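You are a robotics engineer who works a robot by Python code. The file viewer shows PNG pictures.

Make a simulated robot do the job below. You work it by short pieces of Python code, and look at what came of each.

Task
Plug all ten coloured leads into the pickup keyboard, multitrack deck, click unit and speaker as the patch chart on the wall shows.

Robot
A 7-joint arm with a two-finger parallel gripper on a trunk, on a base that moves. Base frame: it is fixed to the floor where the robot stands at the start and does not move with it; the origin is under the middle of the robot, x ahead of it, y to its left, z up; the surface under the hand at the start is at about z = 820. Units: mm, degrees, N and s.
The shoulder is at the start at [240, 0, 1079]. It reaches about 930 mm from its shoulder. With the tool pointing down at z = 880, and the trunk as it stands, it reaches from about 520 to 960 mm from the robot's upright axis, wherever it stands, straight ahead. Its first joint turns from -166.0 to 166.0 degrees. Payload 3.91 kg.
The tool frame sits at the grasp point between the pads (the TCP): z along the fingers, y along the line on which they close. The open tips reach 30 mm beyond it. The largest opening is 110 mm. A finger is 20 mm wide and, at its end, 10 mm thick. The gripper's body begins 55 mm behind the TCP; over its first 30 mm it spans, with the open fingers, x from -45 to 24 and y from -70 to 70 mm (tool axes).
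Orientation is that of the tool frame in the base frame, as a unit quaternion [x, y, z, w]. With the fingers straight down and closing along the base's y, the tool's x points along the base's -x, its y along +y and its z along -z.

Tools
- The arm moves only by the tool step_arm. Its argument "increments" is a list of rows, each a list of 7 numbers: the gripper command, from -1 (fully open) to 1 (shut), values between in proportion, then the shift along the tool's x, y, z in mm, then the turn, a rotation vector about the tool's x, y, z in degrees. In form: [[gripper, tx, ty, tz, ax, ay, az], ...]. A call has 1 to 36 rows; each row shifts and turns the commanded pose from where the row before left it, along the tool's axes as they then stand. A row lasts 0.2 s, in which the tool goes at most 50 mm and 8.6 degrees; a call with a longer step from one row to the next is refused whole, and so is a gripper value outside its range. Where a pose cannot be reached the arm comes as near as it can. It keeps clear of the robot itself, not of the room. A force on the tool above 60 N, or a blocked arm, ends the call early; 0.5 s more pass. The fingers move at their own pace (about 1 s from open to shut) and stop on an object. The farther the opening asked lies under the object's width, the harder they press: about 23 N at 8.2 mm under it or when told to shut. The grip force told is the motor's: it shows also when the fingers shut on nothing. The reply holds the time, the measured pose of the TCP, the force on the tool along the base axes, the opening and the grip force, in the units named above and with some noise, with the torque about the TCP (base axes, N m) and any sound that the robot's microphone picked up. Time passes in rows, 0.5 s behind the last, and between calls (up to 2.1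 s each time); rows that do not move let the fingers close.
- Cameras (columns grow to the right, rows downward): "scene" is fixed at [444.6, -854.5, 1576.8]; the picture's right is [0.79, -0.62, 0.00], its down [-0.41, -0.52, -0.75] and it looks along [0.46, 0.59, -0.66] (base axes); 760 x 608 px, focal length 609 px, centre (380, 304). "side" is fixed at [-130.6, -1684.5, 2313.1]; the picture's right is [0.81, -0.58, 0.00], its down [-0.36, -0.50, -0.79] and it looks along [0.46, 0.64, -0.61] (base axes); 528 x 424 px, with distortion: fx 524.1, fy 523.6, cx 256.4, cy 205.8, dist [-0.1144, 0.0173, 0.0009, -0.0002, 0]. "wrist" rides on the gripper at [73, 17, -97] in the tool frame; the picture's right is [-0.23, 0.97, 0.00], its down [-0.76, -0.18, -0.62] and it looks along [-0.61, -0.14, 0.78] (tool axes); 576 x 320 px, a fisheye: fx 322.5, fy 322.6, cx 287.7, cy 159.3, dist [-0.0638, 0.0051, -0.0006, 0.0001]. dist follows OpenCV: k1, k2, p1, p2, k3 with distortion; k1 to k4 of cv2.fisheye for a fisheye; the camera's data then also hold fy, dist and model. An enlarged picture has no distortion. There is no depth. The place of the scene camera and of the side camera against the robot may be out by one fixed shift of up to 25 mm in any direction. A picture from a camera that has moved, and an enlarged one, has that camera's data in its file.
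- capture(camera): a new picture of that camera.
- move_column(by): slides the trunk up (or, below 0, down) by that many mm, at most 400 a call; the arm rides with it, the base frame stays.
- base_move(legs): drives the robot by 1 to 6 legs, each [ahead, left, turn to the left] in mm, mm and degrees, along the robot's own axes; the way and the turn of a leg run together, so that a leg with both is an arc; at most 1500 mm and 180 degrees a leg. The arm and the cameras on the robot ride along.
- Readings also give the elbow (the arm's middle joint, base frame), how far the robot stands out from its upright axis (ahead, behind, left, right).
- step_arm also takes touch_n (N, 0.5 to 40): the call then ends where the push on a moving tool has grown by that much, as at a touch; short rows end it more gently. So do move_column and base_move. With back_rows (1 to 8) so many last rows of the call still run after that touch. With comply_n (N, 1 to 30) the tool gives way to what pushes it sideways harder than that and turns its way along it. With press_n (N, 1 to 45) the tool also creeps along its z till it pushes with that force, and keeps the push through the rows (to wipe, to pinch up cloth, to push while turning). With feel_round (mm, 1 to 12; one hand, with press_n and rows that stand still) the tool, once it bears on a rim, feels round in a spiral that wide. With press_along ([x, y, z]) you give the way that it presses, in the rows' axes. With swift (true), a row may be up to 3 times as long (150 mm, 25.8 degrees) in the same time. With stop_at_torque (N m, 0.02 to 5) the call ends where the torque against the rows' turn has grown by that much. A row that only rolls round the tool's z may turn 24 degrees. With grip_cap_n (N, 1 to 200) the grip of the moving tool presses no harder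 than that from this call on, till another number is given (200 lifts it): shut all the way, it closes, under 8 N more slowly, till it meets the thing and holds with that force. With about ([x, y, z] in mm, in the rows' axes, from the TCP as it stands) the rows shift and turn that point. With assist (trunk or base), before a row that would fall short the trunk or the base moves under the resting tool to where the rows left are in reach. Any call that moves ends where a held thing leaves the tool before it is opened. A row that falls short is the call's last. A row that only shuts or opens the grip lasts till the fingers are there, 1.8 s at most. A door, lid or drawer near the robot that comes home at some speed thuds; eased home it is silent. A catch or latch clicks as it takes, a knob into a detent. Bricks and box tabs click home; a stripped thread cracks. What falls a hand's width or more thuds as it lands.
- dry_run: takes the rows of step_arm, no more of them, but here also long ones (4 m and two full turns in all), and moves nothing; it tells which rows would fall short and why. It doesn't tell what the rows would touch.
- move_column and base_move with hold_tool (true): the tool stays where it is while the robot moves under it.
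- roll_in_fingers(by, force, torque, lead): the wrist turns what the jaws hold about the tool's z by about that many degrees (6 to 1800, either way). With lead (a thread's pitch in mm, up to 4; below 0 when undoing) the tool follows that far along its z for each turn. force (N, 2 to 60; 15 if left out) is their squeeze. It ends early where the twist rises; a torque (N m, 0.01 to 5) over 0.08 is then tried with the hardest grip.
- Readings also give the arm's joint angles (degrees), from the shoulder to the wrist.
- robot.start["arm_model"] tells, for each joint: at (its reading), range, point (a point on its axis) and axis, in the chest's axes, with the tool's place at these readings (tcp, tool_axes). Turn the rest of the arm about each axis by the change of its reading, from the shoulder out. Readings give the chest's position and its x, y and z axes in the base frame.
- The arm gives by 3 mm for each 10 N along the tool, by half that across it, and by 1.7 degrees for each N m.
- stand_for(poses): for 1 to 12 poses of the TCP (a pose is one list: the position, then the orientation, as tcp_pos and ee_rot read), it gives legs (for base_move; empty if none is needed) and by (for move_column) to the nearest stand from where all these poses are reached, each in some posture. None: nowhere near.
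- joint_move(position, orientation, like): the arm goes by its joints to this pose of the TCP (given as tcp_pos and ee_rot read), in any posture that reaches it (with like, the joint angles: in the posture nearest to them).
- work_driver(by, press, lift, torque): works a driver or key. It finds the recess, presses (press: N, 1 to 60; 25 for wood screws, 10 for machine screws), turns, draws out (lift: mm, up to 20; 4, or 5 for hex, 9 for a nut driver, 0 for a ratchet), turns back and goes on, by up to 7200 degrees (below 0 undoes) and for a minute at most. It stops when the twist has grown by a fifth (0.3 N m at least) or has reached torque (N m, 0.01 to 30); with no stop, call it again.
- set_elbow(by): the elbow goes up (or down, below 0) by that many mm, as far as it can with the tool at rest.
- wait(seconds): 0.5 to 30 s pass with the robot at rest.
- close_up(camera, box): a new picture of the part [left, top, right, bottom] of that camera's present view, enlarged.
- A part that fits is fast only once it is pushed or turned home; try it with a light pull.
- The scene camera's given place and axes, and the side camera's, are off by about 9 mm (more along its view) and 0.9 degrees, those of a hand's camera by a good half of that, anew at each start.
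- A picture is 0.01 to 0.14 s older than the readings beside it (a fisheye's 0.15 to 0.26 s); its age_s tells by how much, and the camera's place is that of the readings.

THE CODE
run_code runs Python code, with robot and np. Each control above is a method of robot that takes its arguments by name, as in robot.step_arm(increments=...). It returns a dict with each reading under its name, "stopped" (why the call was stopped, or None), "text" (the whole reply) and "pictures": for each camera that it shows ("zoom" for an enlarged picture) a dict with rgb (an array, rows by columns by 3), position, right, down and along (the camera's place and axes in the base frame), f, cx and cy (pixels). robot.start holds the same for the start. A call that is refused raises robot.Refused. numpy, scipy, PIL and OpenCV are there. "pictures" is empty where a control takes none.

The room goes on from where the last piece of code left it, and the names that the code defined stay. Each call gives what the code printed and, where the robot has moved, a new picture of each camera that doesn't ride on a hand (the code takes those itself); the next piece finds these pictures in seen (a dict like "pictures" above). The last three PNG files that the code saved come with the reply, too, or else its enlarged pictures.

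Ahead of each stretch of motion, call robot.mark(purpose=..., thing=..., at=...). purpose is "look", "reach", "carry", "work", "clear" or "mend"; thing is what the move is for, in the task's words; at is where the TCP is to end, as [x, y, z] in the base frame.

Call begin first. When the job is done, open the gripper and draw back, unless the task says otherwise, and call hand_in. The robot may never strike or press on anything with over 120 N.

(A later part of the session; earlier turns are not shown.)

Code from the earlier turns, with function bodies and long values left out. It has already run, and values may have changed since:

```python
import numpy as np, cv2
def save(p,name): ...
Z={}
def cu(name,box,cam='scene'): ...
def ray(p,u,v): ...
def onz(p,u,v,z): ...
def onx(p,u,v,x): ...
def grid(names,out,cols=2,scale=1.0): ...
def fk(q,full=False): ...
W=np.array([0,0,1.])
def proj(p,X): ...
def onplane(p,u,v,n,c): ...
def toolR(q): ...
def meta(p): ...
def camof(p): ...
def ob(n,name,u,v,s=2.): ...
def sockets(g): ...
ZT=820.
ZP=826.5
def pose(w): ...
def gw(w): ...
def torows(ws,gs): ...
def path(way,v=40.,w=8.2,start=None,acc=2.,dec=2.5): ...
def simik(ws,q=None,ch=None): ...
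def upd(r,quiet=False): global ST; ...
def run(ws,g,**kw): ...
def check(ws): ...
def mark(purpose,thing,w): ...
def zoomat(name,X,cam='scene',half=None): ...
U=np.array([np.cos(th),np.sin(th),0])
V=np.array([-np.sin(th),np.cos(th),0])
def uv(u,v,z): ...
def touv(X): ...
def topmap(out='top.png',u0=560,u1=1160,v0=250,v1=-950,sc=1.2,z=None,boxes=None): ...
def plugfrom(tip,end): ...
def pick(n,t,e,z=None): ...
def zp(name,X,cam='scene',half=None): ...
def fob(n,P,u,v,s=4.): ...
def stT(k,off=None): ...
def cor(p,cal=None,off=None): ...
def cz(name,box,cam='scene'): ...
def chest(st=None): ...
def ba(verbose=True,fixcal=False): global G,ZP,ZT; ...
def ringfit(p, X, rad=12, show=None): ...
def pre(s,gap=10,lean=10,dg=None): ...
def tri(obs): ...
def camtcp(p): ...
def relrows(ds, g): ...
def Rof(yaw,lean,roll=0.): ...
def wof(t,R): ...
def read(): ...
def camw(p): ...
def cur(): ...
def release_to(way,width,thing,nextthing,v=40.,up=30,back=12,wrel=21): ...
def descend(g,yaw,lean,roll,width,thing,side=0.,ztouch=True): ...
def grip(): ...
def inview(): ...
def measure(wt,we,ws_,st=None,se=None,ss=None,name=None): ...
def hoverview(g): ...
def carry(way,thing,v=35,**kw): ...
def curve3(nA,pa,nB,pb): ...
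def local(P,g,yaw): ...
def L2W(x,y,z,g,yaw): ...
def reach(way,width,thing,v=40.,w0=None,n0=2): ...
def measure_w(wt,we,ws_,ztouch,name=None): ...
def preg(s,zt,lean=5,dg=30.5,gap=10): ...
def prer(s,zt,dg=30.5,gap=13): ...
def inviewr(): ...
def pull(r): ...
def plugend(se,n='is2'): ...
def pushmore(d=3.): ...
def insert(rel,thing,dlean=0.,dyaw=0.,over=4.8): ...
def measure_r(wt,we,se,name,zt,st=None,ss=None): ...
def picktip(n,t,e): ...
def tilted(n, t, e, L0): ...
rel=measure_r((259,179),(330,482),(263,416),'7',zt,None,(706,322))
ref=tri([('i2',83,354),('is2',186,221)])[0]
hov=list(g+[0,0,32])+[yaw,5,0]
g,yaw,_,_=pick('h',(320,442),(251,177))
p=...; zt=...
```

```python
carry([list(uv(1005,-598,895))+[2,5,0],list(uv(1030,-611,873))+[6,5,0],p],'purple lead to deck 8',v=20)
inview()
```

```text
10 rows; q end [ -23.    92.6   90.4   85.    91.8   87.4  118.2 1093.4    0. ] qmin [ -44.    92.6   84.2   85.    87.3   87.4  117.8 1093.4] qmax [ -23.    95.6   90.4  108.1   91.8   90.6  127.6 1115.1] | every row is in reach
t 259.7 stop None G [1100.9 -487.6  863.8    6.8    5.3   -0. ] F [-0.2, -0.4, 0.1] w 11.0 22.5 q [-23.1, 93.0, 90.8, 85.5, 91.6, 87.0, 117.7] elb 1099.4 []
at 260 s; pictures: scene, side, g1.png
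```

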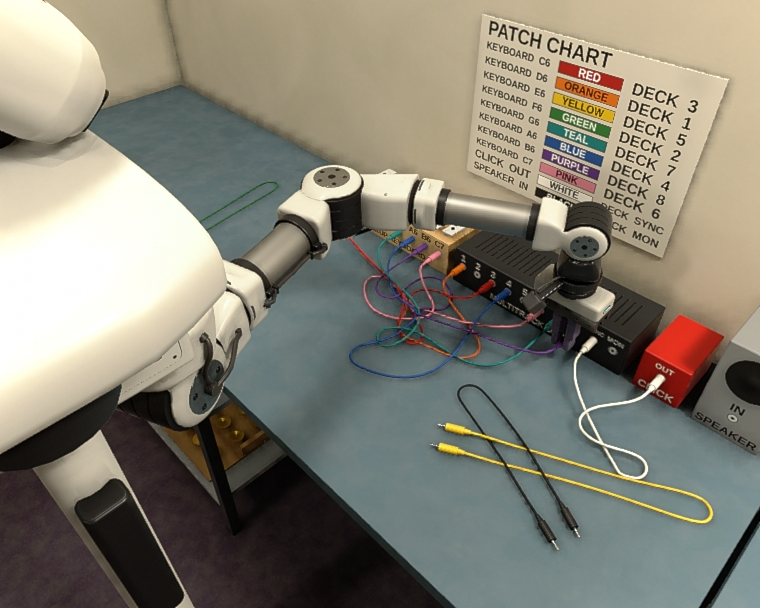

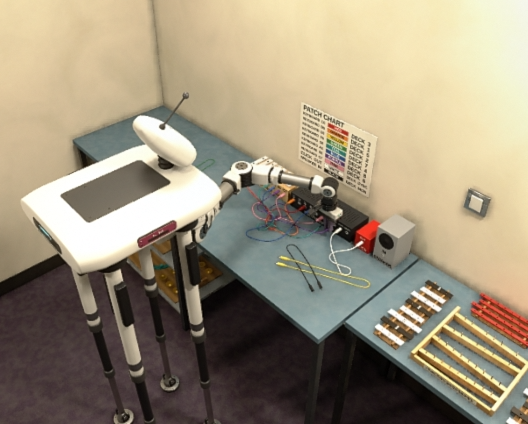

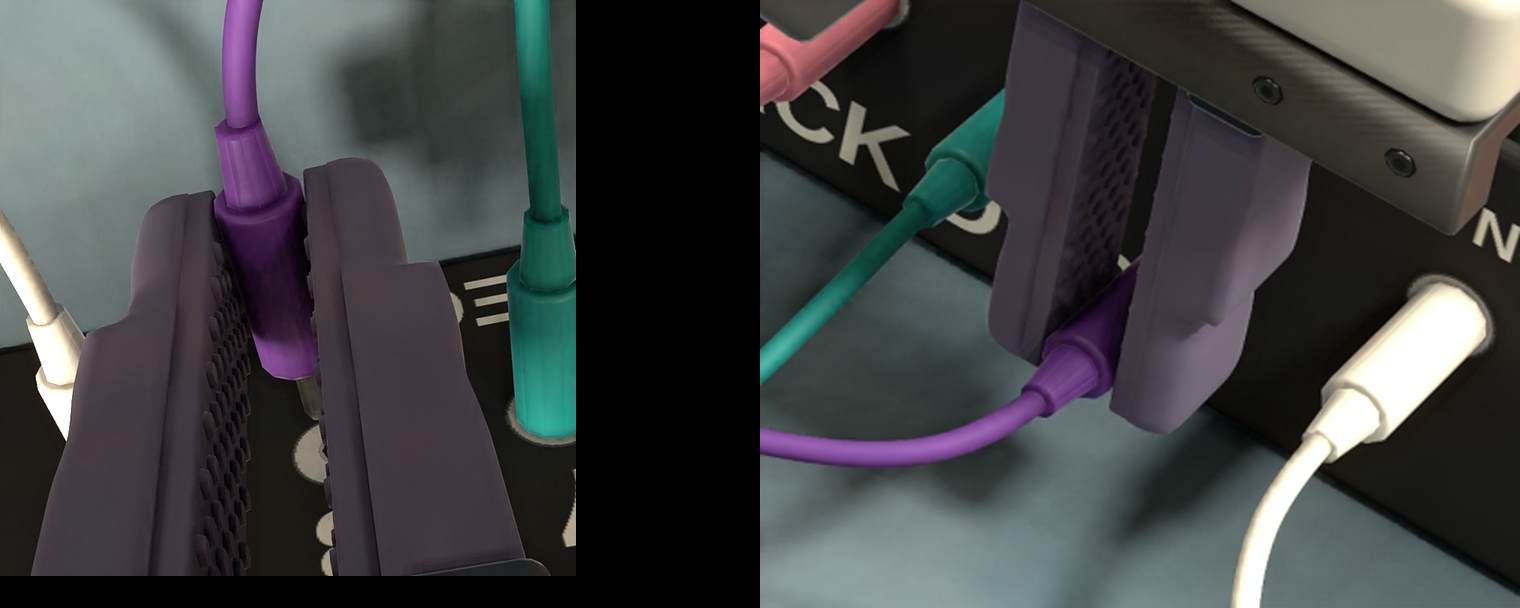

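```python
rel=measure_w((316,418),(238,126),(331,452),zt)
if np.abs(touv(rel)[1:]).max()<3.5: print(insert(rel,'purple plug into deck 8'))
topmap();zp('r',uv(790,-610,826),half=60);inview();grid(['r','is2'],'g1.png')
```

```text
tip [1070.4 -612.1  862.1] end [1017.7 -611.7  863.1] sock [1077.3 -611.   863.4] len 52.7 yaw 6.2 rel [6.9 1.1 0.4] tip-G [32.7 -0.5 -1.5]
t 262.2 stop None G [1123.6 -483.7  864.1    6.6    4.6    0. ] F [-7.7, -1.4, -1.9] w 11.0 23.0 q [-20.7, 92.8, 90.9, 78.9, 91.0, 87.2, 122.1] elb 1093.2 ['mean force: [-8.55, -1.08, -1.35]', 'heard: snap']
went [23.   1.2  0.3] needed 21.4
t 263.1 stop None G [1123.8 -483.6  864.     6.6    5.6   -0.1] F [5.1, -0.6, -1.0] w 11.0 23.1 q [-21.3, 92.9, 91.0, 80.2, 91.7, 86.5, 121.3] elb 1094.8 ['mean force: [5.76, -1.17, -1.64]']
after pull [23.2  1.3  0.2]
True
at 263 s; pictures: scene, side, top.png, g1.png
```

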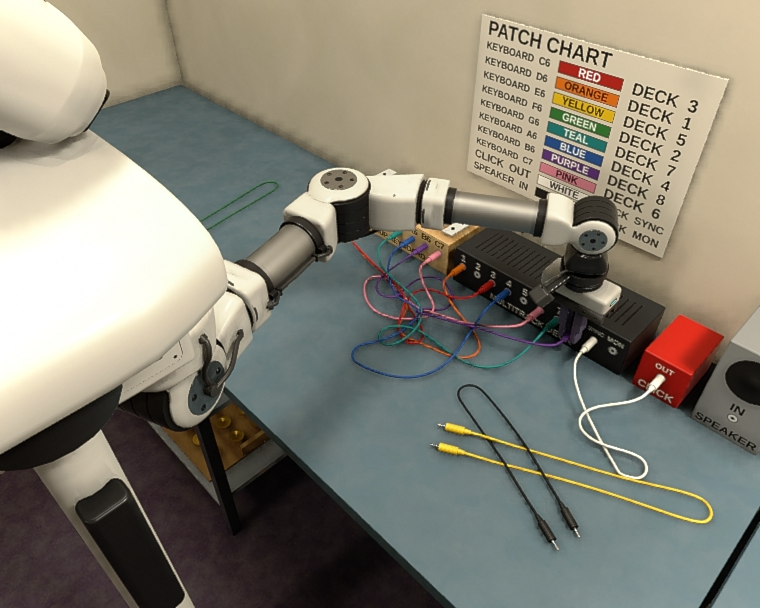

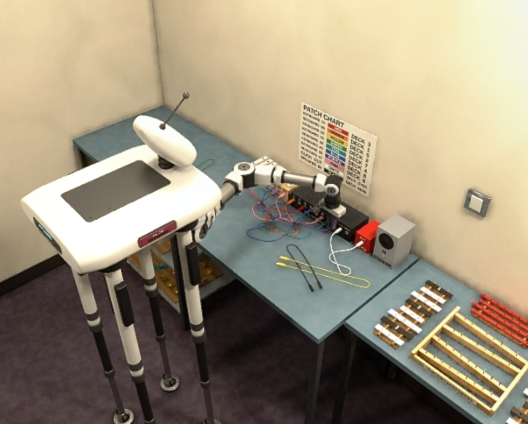

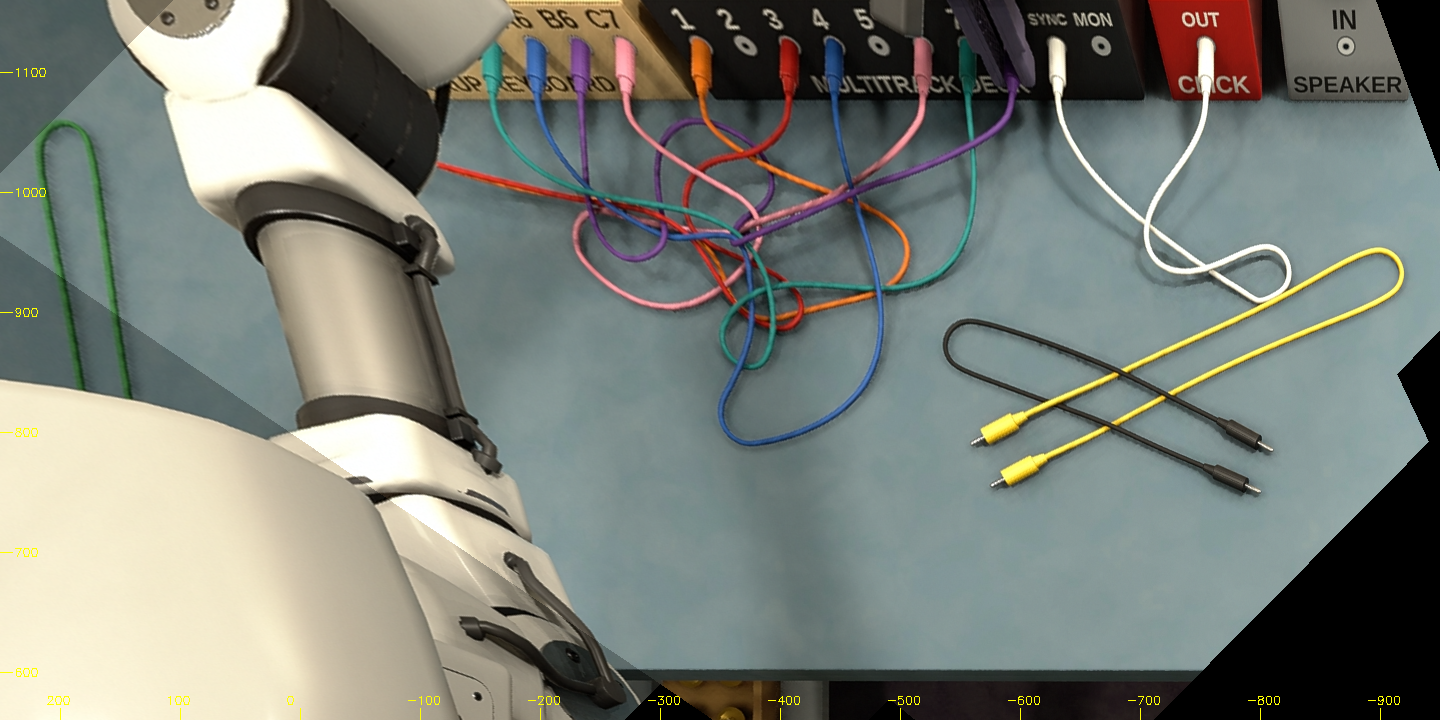

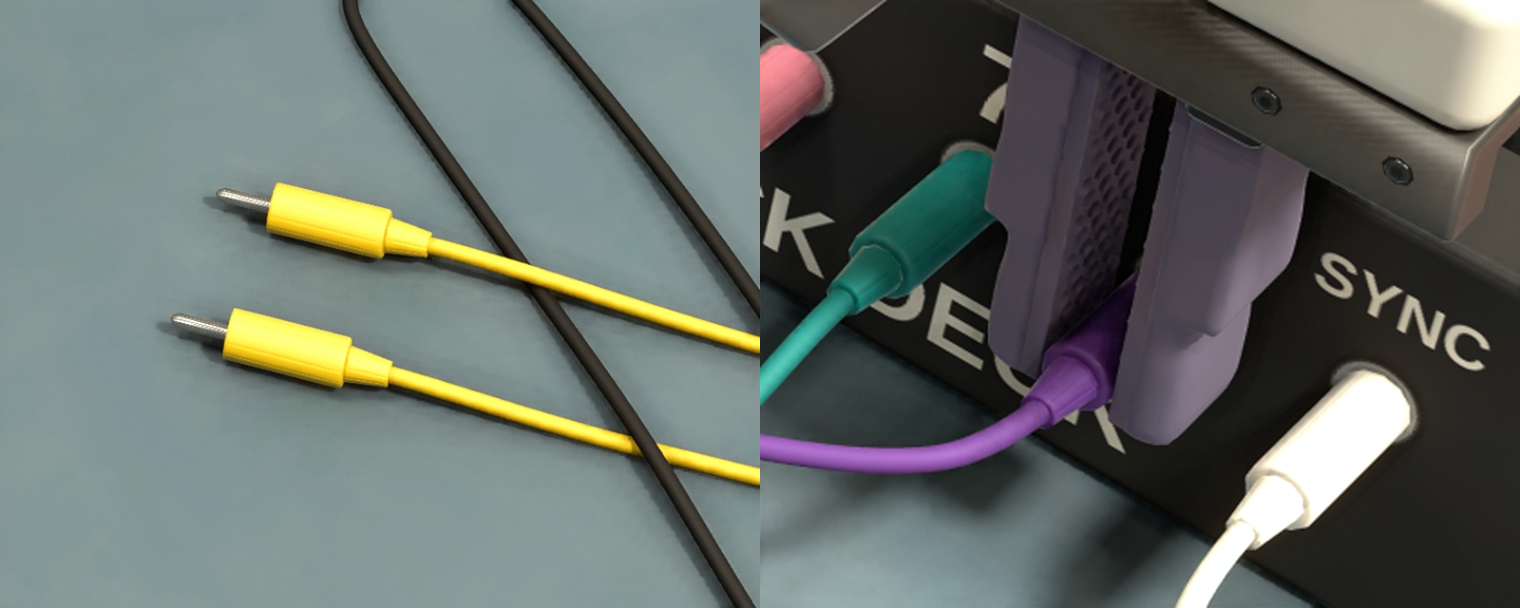

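```python
g,yaw,_,_=pick('r',(217,193),(430,245))
hov=list(g+[0,0,32])+[yaw,5,0]
release_to([list(uv(920,-610,915))+[65,5,0],list(g+[10,0,55])+[yaw-8,5,0],hov],24,'purple plug in deck 8','yellow lead, first plug',up=36)
hoverview(g)
```

```text
r (array([ 864.6, -489.4,  825.1]), np.float64(124.72975864457466), np.float64(1.2553757436741378e-13), np.float64(51.88706266199839)) uv [ 802.1 -586.2  825.1]
18 rows; q end [ -34.6   99.3   93.   126.6   81.9   86.5  -29.  1133.3    0. ] qmin [ -34.6   92.9   87.1   79.9   79.6   86.5  -29.  1094.9] qmax [ -21.2  100.7   93.   126.6   91.7   93.6  121.5 1144.9] | every row is in reach
t 268.3 stop None G [ 861.6 -488.5  860.5  125.     5.5    0.2] F [-0.2, 0.3, 0.5] w 23.6 0.1 q [-34.5, 100.8, 93.2, 126.9, 80.3, 85.7, -29.3] elb 1140.4 []
at 268 s; pictures: scene, side, g1.png
```

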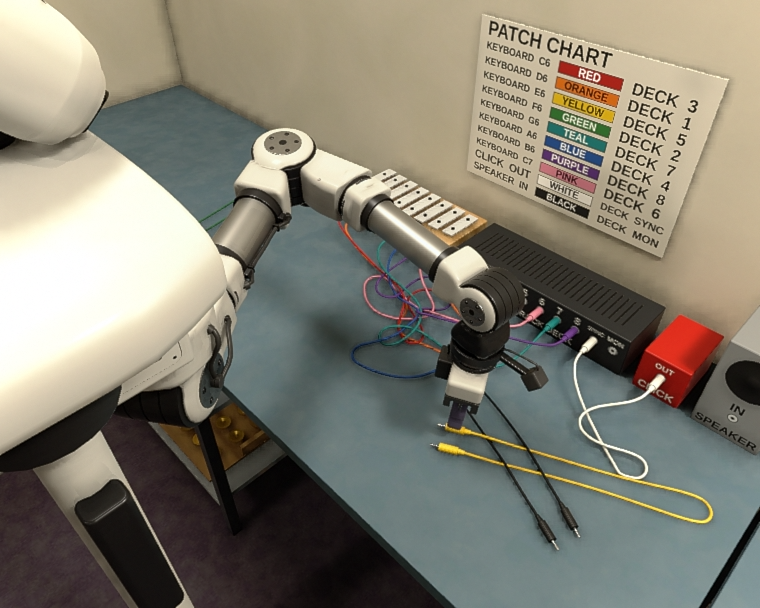

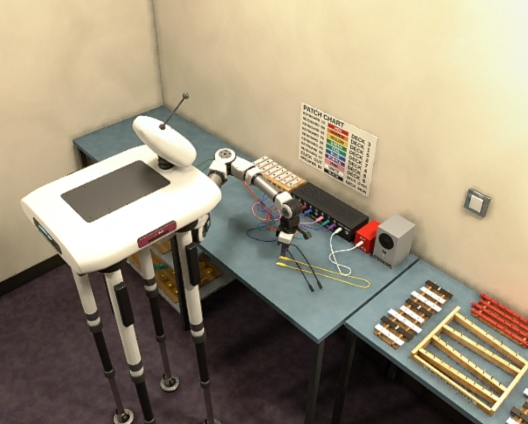

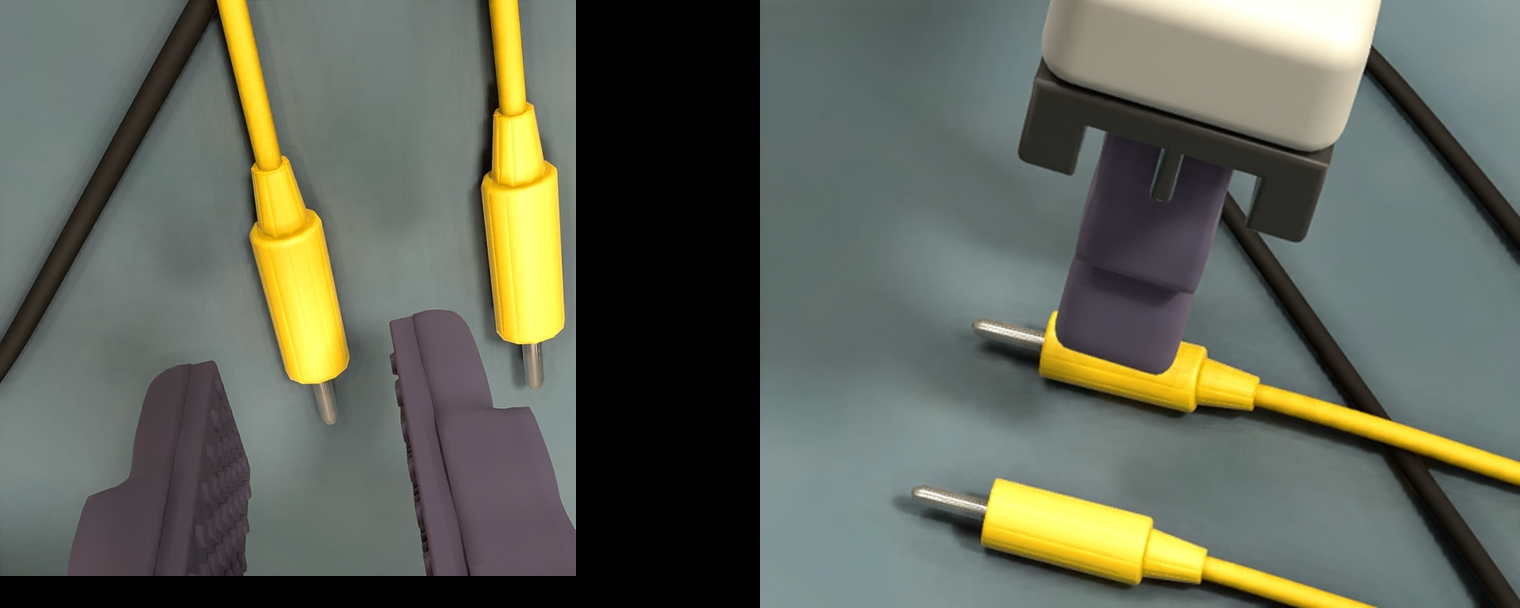

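```python
g,yaw,_,_=pick('h',(331,424),(270,164))
r=descend(g,yaw,5,0,24,'yellow lead, first plug')
if cur()[2]<827.5 and grip():
    c=cur();zt=c[2];p=preg('5',zt)
    carry([list(c[:3]+W*26+V*10)+[c[3]-10,5,0],list(uv(900,-525,888))+[55,5,0],list(uv(1000,-506,898))+[14,5,0],list(uv(1032,-506,876))+[7,5,0],p],'yellow lead to deck 5',v=28)
inview()
```

```text
h (array([ 862.9, -489. ,  825.1]), np.float64(123.64027113566642), np.float64(0.0), np.float64(50.59457458419823)) uv [ 800.4 -585.6  825.1]
t 270.9 stop stopped in row 10: the force on the tool changed by as much as was asked; the commanded pose now lies on the row's line, as far along as the tool got G [ 863.3 -489.8  824.9  123.9    5.1    0.1] F [-0.1, 0.3, 0.9] w 23.6 0.0 q [-33.6, 98.4, 98.0, 126.7, 85.4, 83.0, -28.8] elb 1129.5 []
t 271.6 stop None G [ 863.4 -489.9  825.1  123.9    5.     0.1] F [-0.2, -0.3, 0.7] w 10.6 23.3 q [-33.6, 98.4, 97.9, 126.7, 85.4, 83.0, -28.8] elb 1129.5 ['mean force: [0.02, 0.05, 0.13]']
18 rows; q end [ -36.6   94.    91.5   92.    90.1   85.5  124.9 1102.     0. ] qmin [ -42.9   94.    88.6   92.    82.6   83.   -29.1 1102. ] qmax [ -33.5  100.9   98.   128.7   90.1   88.8  124.9 1144.7] | every row is in reach
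t 275.6 stop None G [1090.  -383.1  861.5    6.3    5.1   -0.1] F [-0.2, -0.9, -0.2] w 10.6 22.9 q [-36.6, 94.5, 92.3, 91.8, 89.7, 84.5, 125.4] elb 1102.6 []
at 276 s; pictures: scene, side, g1.png
```

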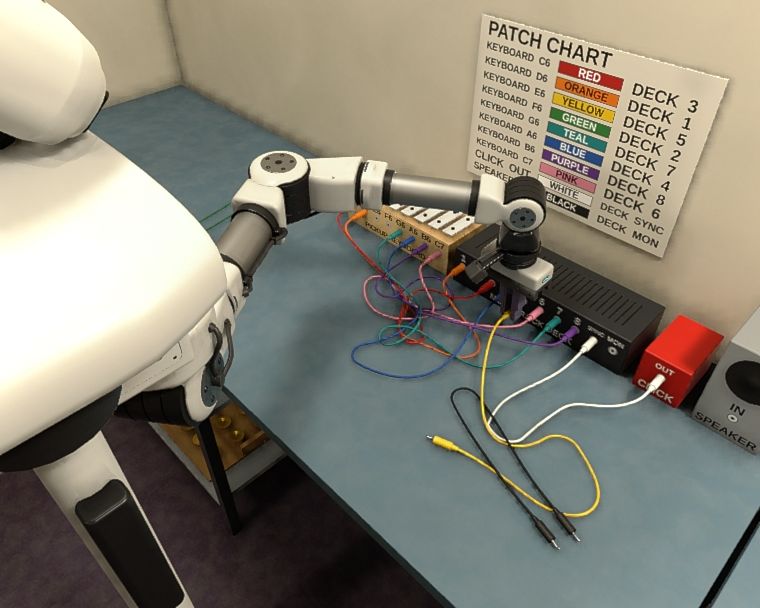

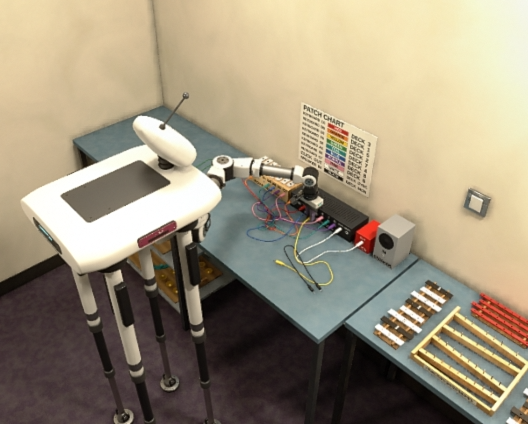

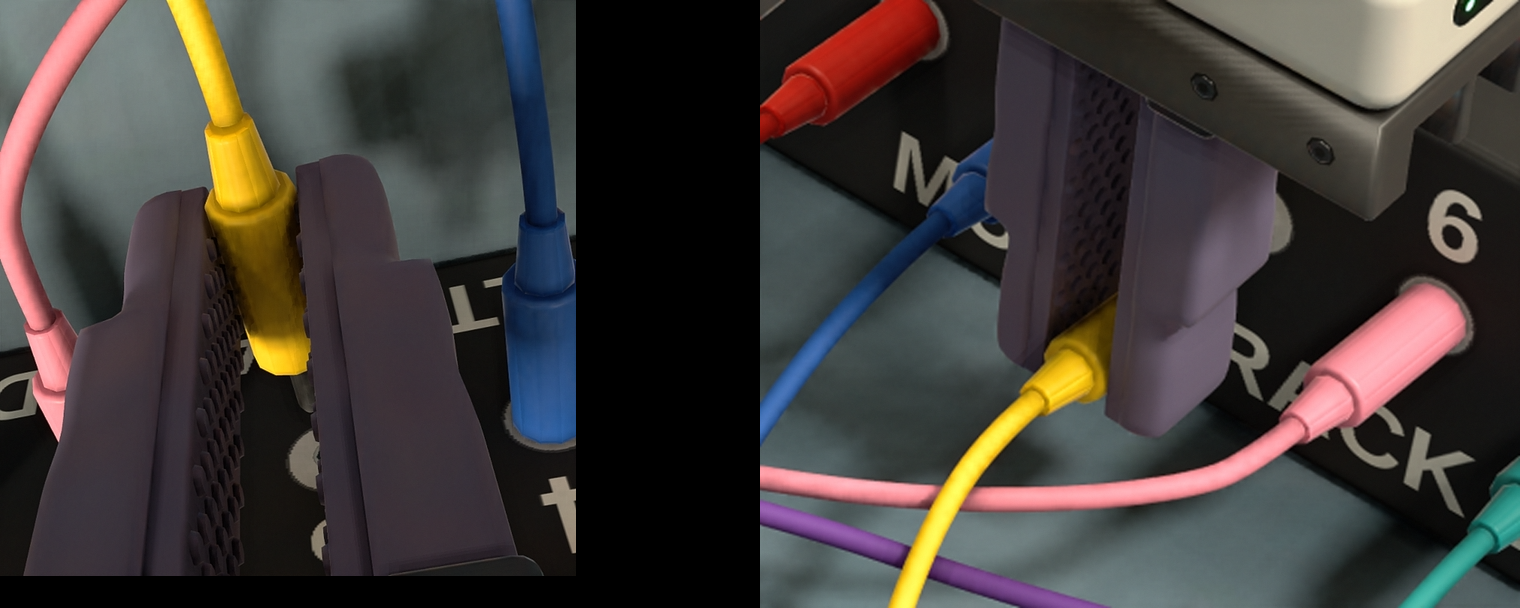

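```python
rel=measure_w((308,411),(229,121),(325,461),zt)
if np.abs(touv(rel)[1:]).max()<3.5: print(insert(rel,'yellow plug into deck 5'))
topmap();zp('r',uv(845,-640,826),half=45);zp('r2',uv(790,-760,826),half=50);grid(['r','r2'],'g1.png')
```

```text
tip [1069.6 -508.2  860. ] end [1017.5 -507.5  861. ] sock [1077.7 -507.3  863.6] len 52.0 yaw 5.9 rel [8.2 0.9 2.9] tip-G [31.8 -0.7 -1.5]
t 278.2 stop None G [1112.7 -379.7  864.1    6.6    4.4    0.2] F [-14.6, 2.8, 0.3] w 10.6 23.2 q [-33.6, 94.5, 92.4, 85.0, 88.8, 85.5, 129.0] elb 1105.9 ['mean force: [-14.45, 2.54, 0.16]', 'heard: snap']
went [23.   0.8  2.6] needed 22.7
t 279.1 stop None G [1112.4 -380.2  863.8    6.5    5.5   -0. ] F [4.9, 2.0, -0.8] w 10.6 23.2 q [-34.4, 94.6, 92.3, 86.6, 89.6, 84.5, 128.3] elb 1105.9 ['mean force: [3.17, 2.32, -0.64]']
after pull [22.6  0.3  2.3]
True
at 279 s; pictures: scene, side, top.png, g1.png
```

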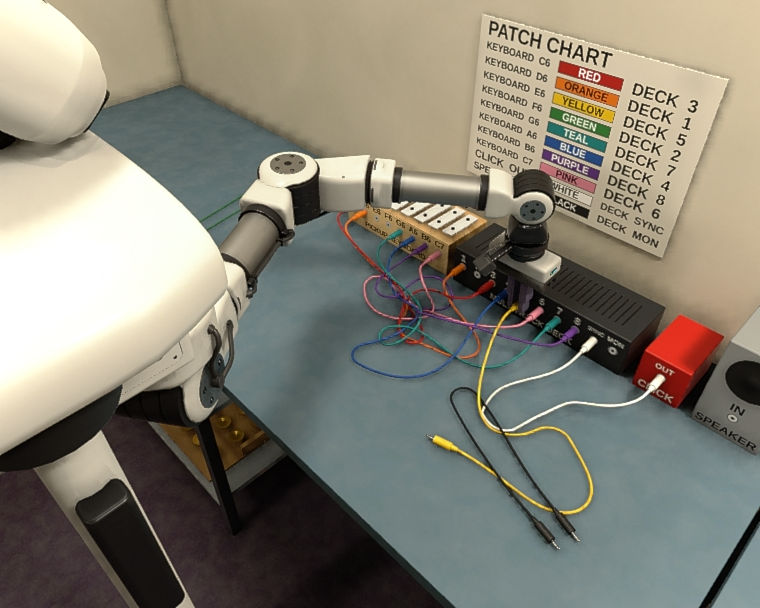

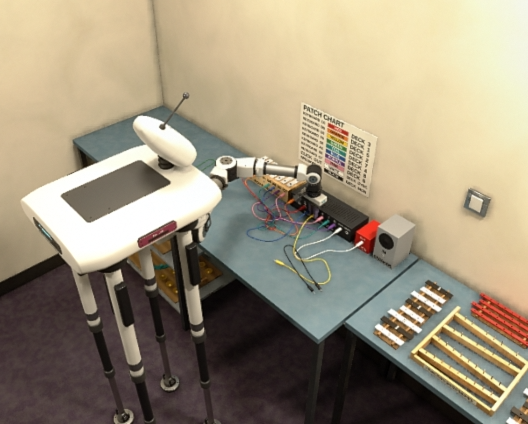

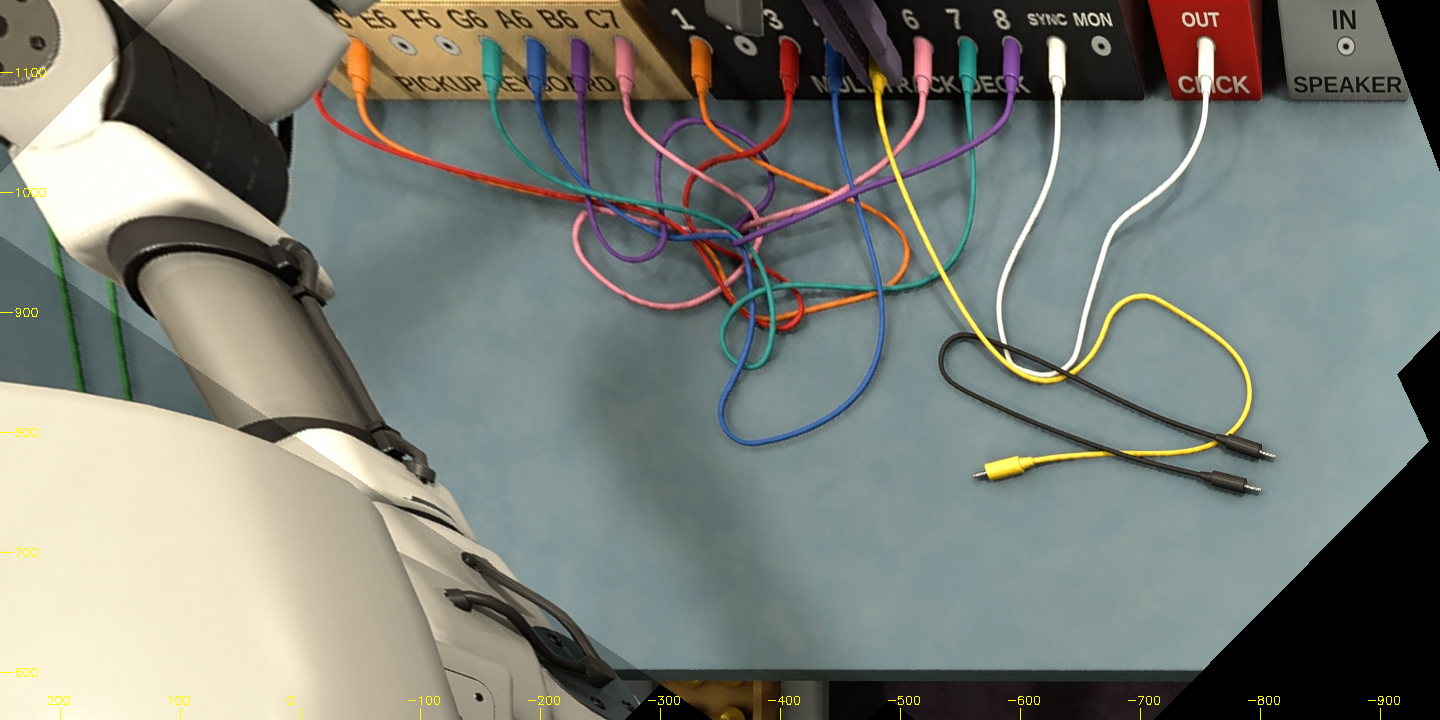

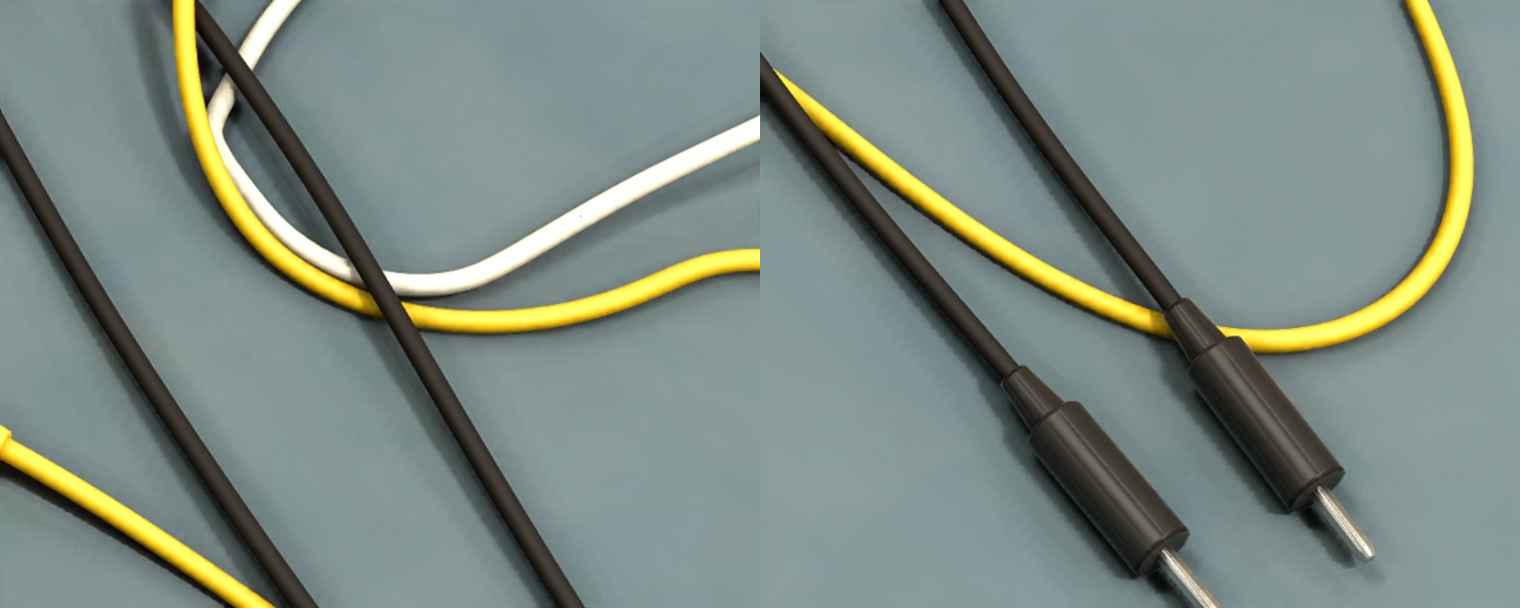

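```python
g,yaw,_,_=pick('r2',(611,558),(416,304));hy=yaw+180
hov=list(g+[0,0,34])+[hy,-5,0]
release_to([list(uv(930,-620,920))+[38,0,0],list(g+[12,18,58])+[hy-5,-5,0],hov],20,'yellow plug in deck 5','black lead, first plug',up=38)
hoverview(g)
```

```text
r2 (array([ 873.2, -688.6,  825.1]), np.float64(-102.08643212388989), np.float64(0.0), np.float64(52.70848943199258)) uv [ 787.6 -785.1  825.1]
14 rows; q end [  -7.6   99.6   94.9  109.9   81.9   77.3    7.7 1133.4    0. ] qmin [ -36.    94.6   87.6   86.4   76.9   77.3    7.7 1103.6] qmax [  -7.6  101.    94.9  109.9   89.6   90.3  128.5 1146.6] | every row is in reach
t 283.6 stop None G [ 870.5 -689.9  864.2   78.1   -5.1    0.5] F [0.1, 0.1, -0.3] w 20.6 0.2 q [-7.2, 100.7, 95.1, 109.7, 80.3, 76.7, 7.7] elb 1140.9 []
at 284 s; pictures: scene, side, g1.png
```

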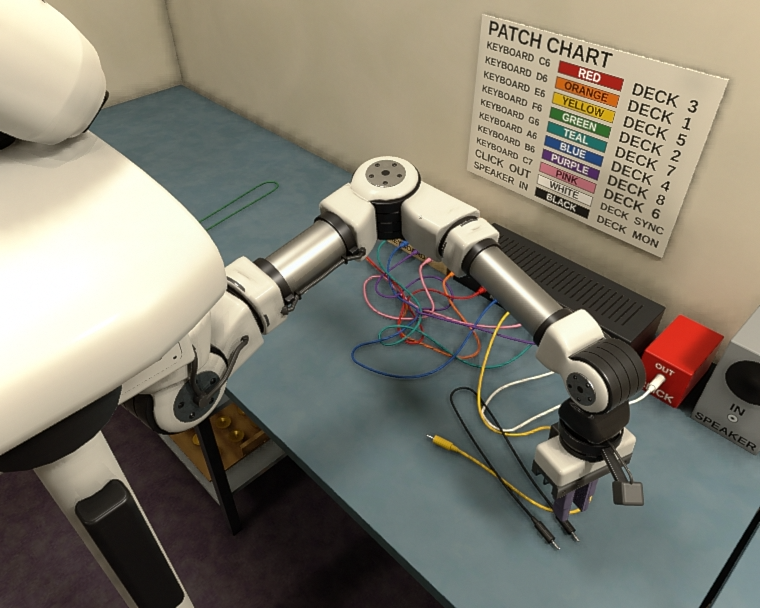

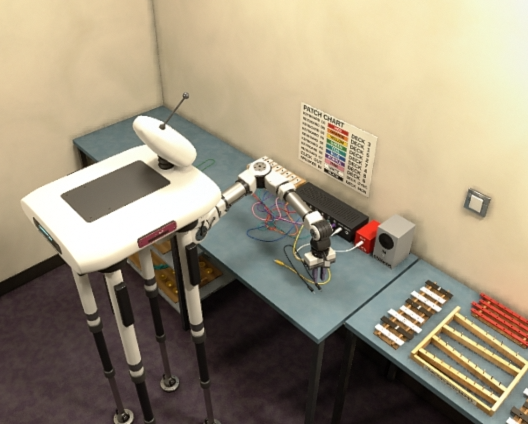

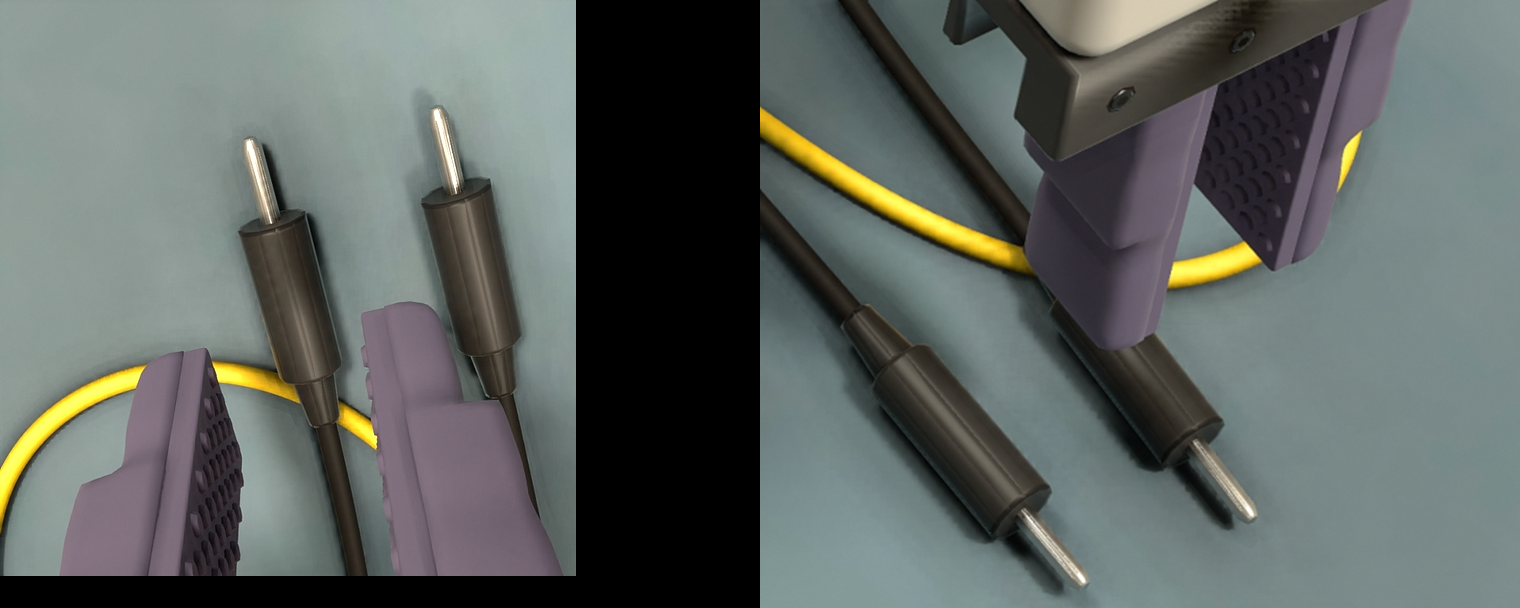

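```python
g,yaw,_,_=pick('h',(249,138),(324,421))
pw=cor(Z['h'])
print(local(np.array([onz(pw,*px,ZT+2.2) for px in [(370,437),(290,390),(250,377),(215,371),(140,376),(80,400)]]),g,yaw))
print(local(np.array([onz(pw,*px,ZP) for px in [(437,106),(500,394)]]),g,yaw))
tip,e1=tri([('h',249,138),('hs',493,520)]);print(local(tip,g,yaw),e1)
tilted('r2',(611,558),(416,304),52.)
```

```text
h (array([ 871.7, -689.9,  825.1]), np.float64(-100.52749830195044), np.float64(0.0), np.float64(52.19748232525206)) uv [ 785.9 -786.2  825.1]
[[-30.   -7.6   2.2]
 [-16.4   5.1   2.2]
 [-11.9  11.7   2.2]
 [ -9.1  17.8   2.2]
 [ -6.5  31.8   2.2]
 [ -8.3  44.6   2.2]]
[[ 26.7 -30.    5.8]
 [-25.3 -33.    5.8]]
[[29.6 -0.2  7.1]] [0.2, 0.7]
r2 (array([ 872.9, -688.8,  825.7]), np.float64(-100.89381034287484), np.float64(-2.2495467680607857), np.float64(52.01047141858676)) [ 787.3 -785.2  825.7]
at 284 s; pictures: none, as the robot has not moved
```

```python
gg=np.array(L2W(2.2,-.5,ZP-ZT,g,yaw))
r=descend(gg,yaw+180,-2.7,0,18.5,'black lead, first plug')
print(local(cur(),g,yaw))
if cur()[2]<826 and grip():
    c=cur();zt=c[2];p=prer('MON',zt-.7,dg=28.5)
    carry([list(c[:3]+W*32)+[c[3]+8,-4,0],list(uv(900,-735,895))+[135,-5,0],list(uv(1005,-686,885))+[180,-5,0],p],'black lead to deck MON',v=28)
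inviewr()
```

```text
t 286.3 stop stopped in row 11: the force on the tool changed by as much as was asked; the commanded pose now lies on the row's line, as far along as the tool got G [ 870.  -691.8  824.2   79.    -3.2   -0. ] F [0.1, 0.2, 0.9] w 18.6 0.0 q [-5.0, 98.9, 99.7, 109.2, 84.4, 74.8, 5.1] elb 1127.7 []
[[ 2.2 -1.3  5. ]]
t 287.0 stop None G [ 870.6 -692.7  823.8   79.    -3.2   -0. ] F [-0.2, 0.4, -0.2] w 10.7 23.3 q [-4.9, 98.8, 99.7, 109.0, 84.4, 74.8, 5.2] elb 1128.7 ['mean force: [0.25, -0.11, -0.11]']
17 rows; q end [ -12.   103.4  104.6   78.2   78.1   76.6  -63.6 1151.5    0. ] qmin [ -15.6   98.8   95.    78.2   77.2   74.8  -63.6 1126. ] qmax [  -5.   106.8  104.6  109.9   84.4   77.2    5.3 1174.9] | every row is in reach
t 290.8 stop None G [1107.2 -554.   861.6  186.8   -5.1   -0.2] F [0.6, 0.4, 0.0] w 10.7 22.9 q [-12.1, 103.7, 104.9, 78.8, 78.1, 76.4, -64.0] elb 1154.7 []
at 291 s; pictures: scene, side, g1.png
```

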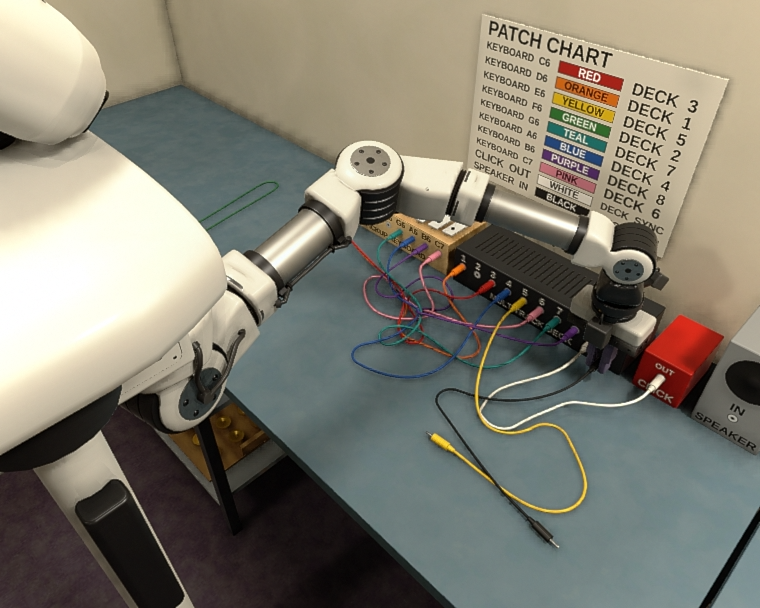

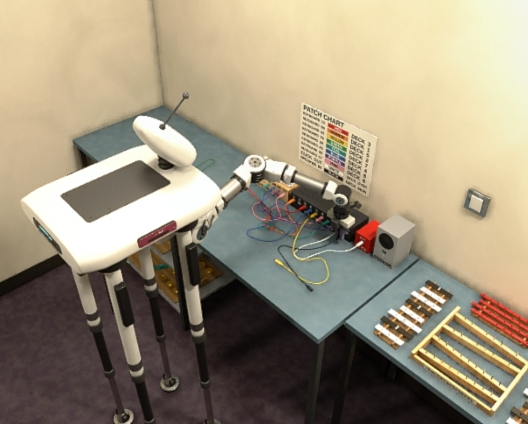

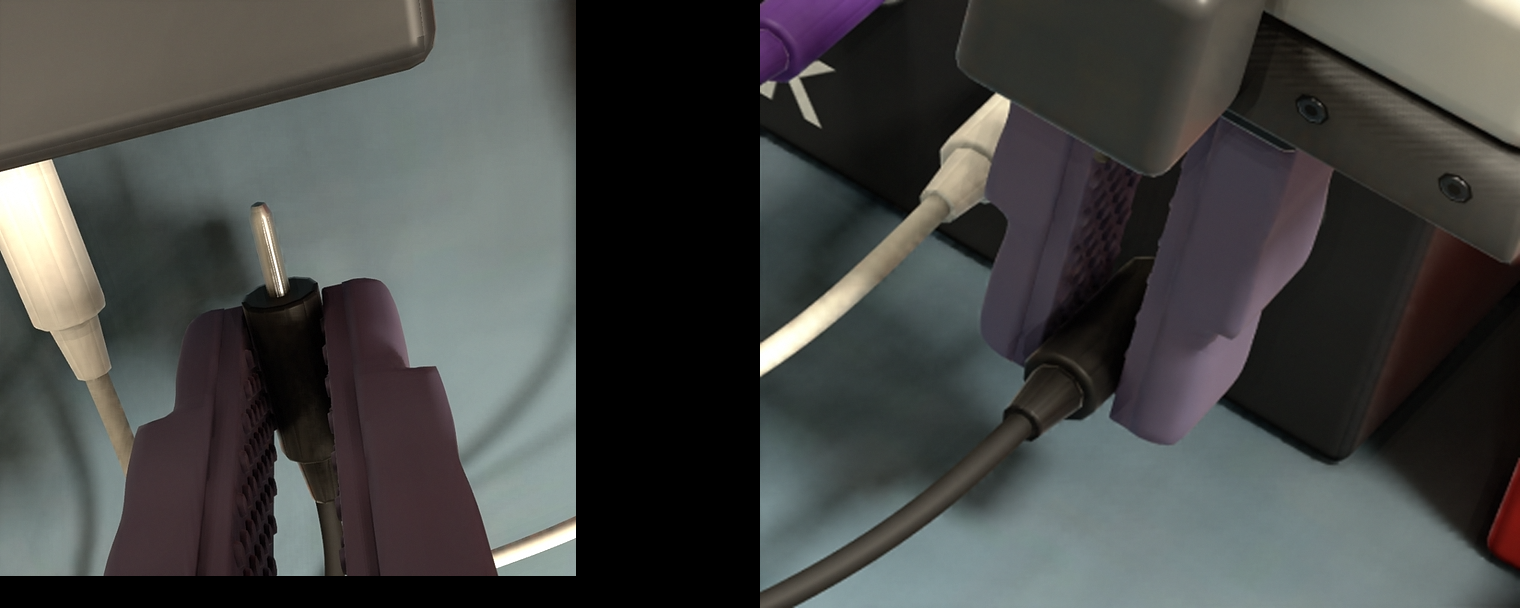

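```python
rel=measure_r((259,203),(329,497),(262,423),'MON',zt-.7)
ref=tri([('i2',95,374),('is2',175,208)])[0];print(touv(ref))
if np.abs(touv(rel)[1:]).max()<3.5: print(insert(rel,'black plug into deck MON'))
topmap();inviewr();zp('r',uv(790,-690,826),half=85);grid(['r','is2'],'g1.png')
```

```text
tip [1061.7 -678.5  863.1] None tipw [1061.7 -678.5  863.1] end [1010.2 -678.3  863.7] [0.1, 0.4] model [1077.9 -681.   864.2] yaw,pitch,len [ 6.5 -0.7 51.5] G [1035.6 -678.5  861.6] cw [1035.4 -678.2  861.9] dz by touch 0.2
rel [16.2 -2.3  1. ]
[1040.8 -645.9  862.1]
t 293.6 stop None G [1136.5 -552.   863.4  186.8   -4.2   -0.4] F [-16.9, 2.7, 1.2] w 10.7 22.9 q [-8.4, 101.9, 105.1, 68.9, 77.1, 78.7, -58.0] elb 1140.7 ['mean force: [-16.52, 2.37, 1.05]', 'heard: snap']
went [29.4 -1.5  1.8] needed 30.7
t 294.4 stop None G [1136.4 -551.9  861.9  186.7   -5.3   -0.1] F [2.9, -0.2, -1.4] w 10.7 22.7 q [-9.3, 102.3, 105.1, 70.9, 77.9, 77.5, -59.2] elb 1146.0 ['mean force: [2.47, -0.86, -1.24]']
after pull [29.3 -1.3  0.3]
True
at 295 s; pictures: scene, side, top.png, g1.png
```

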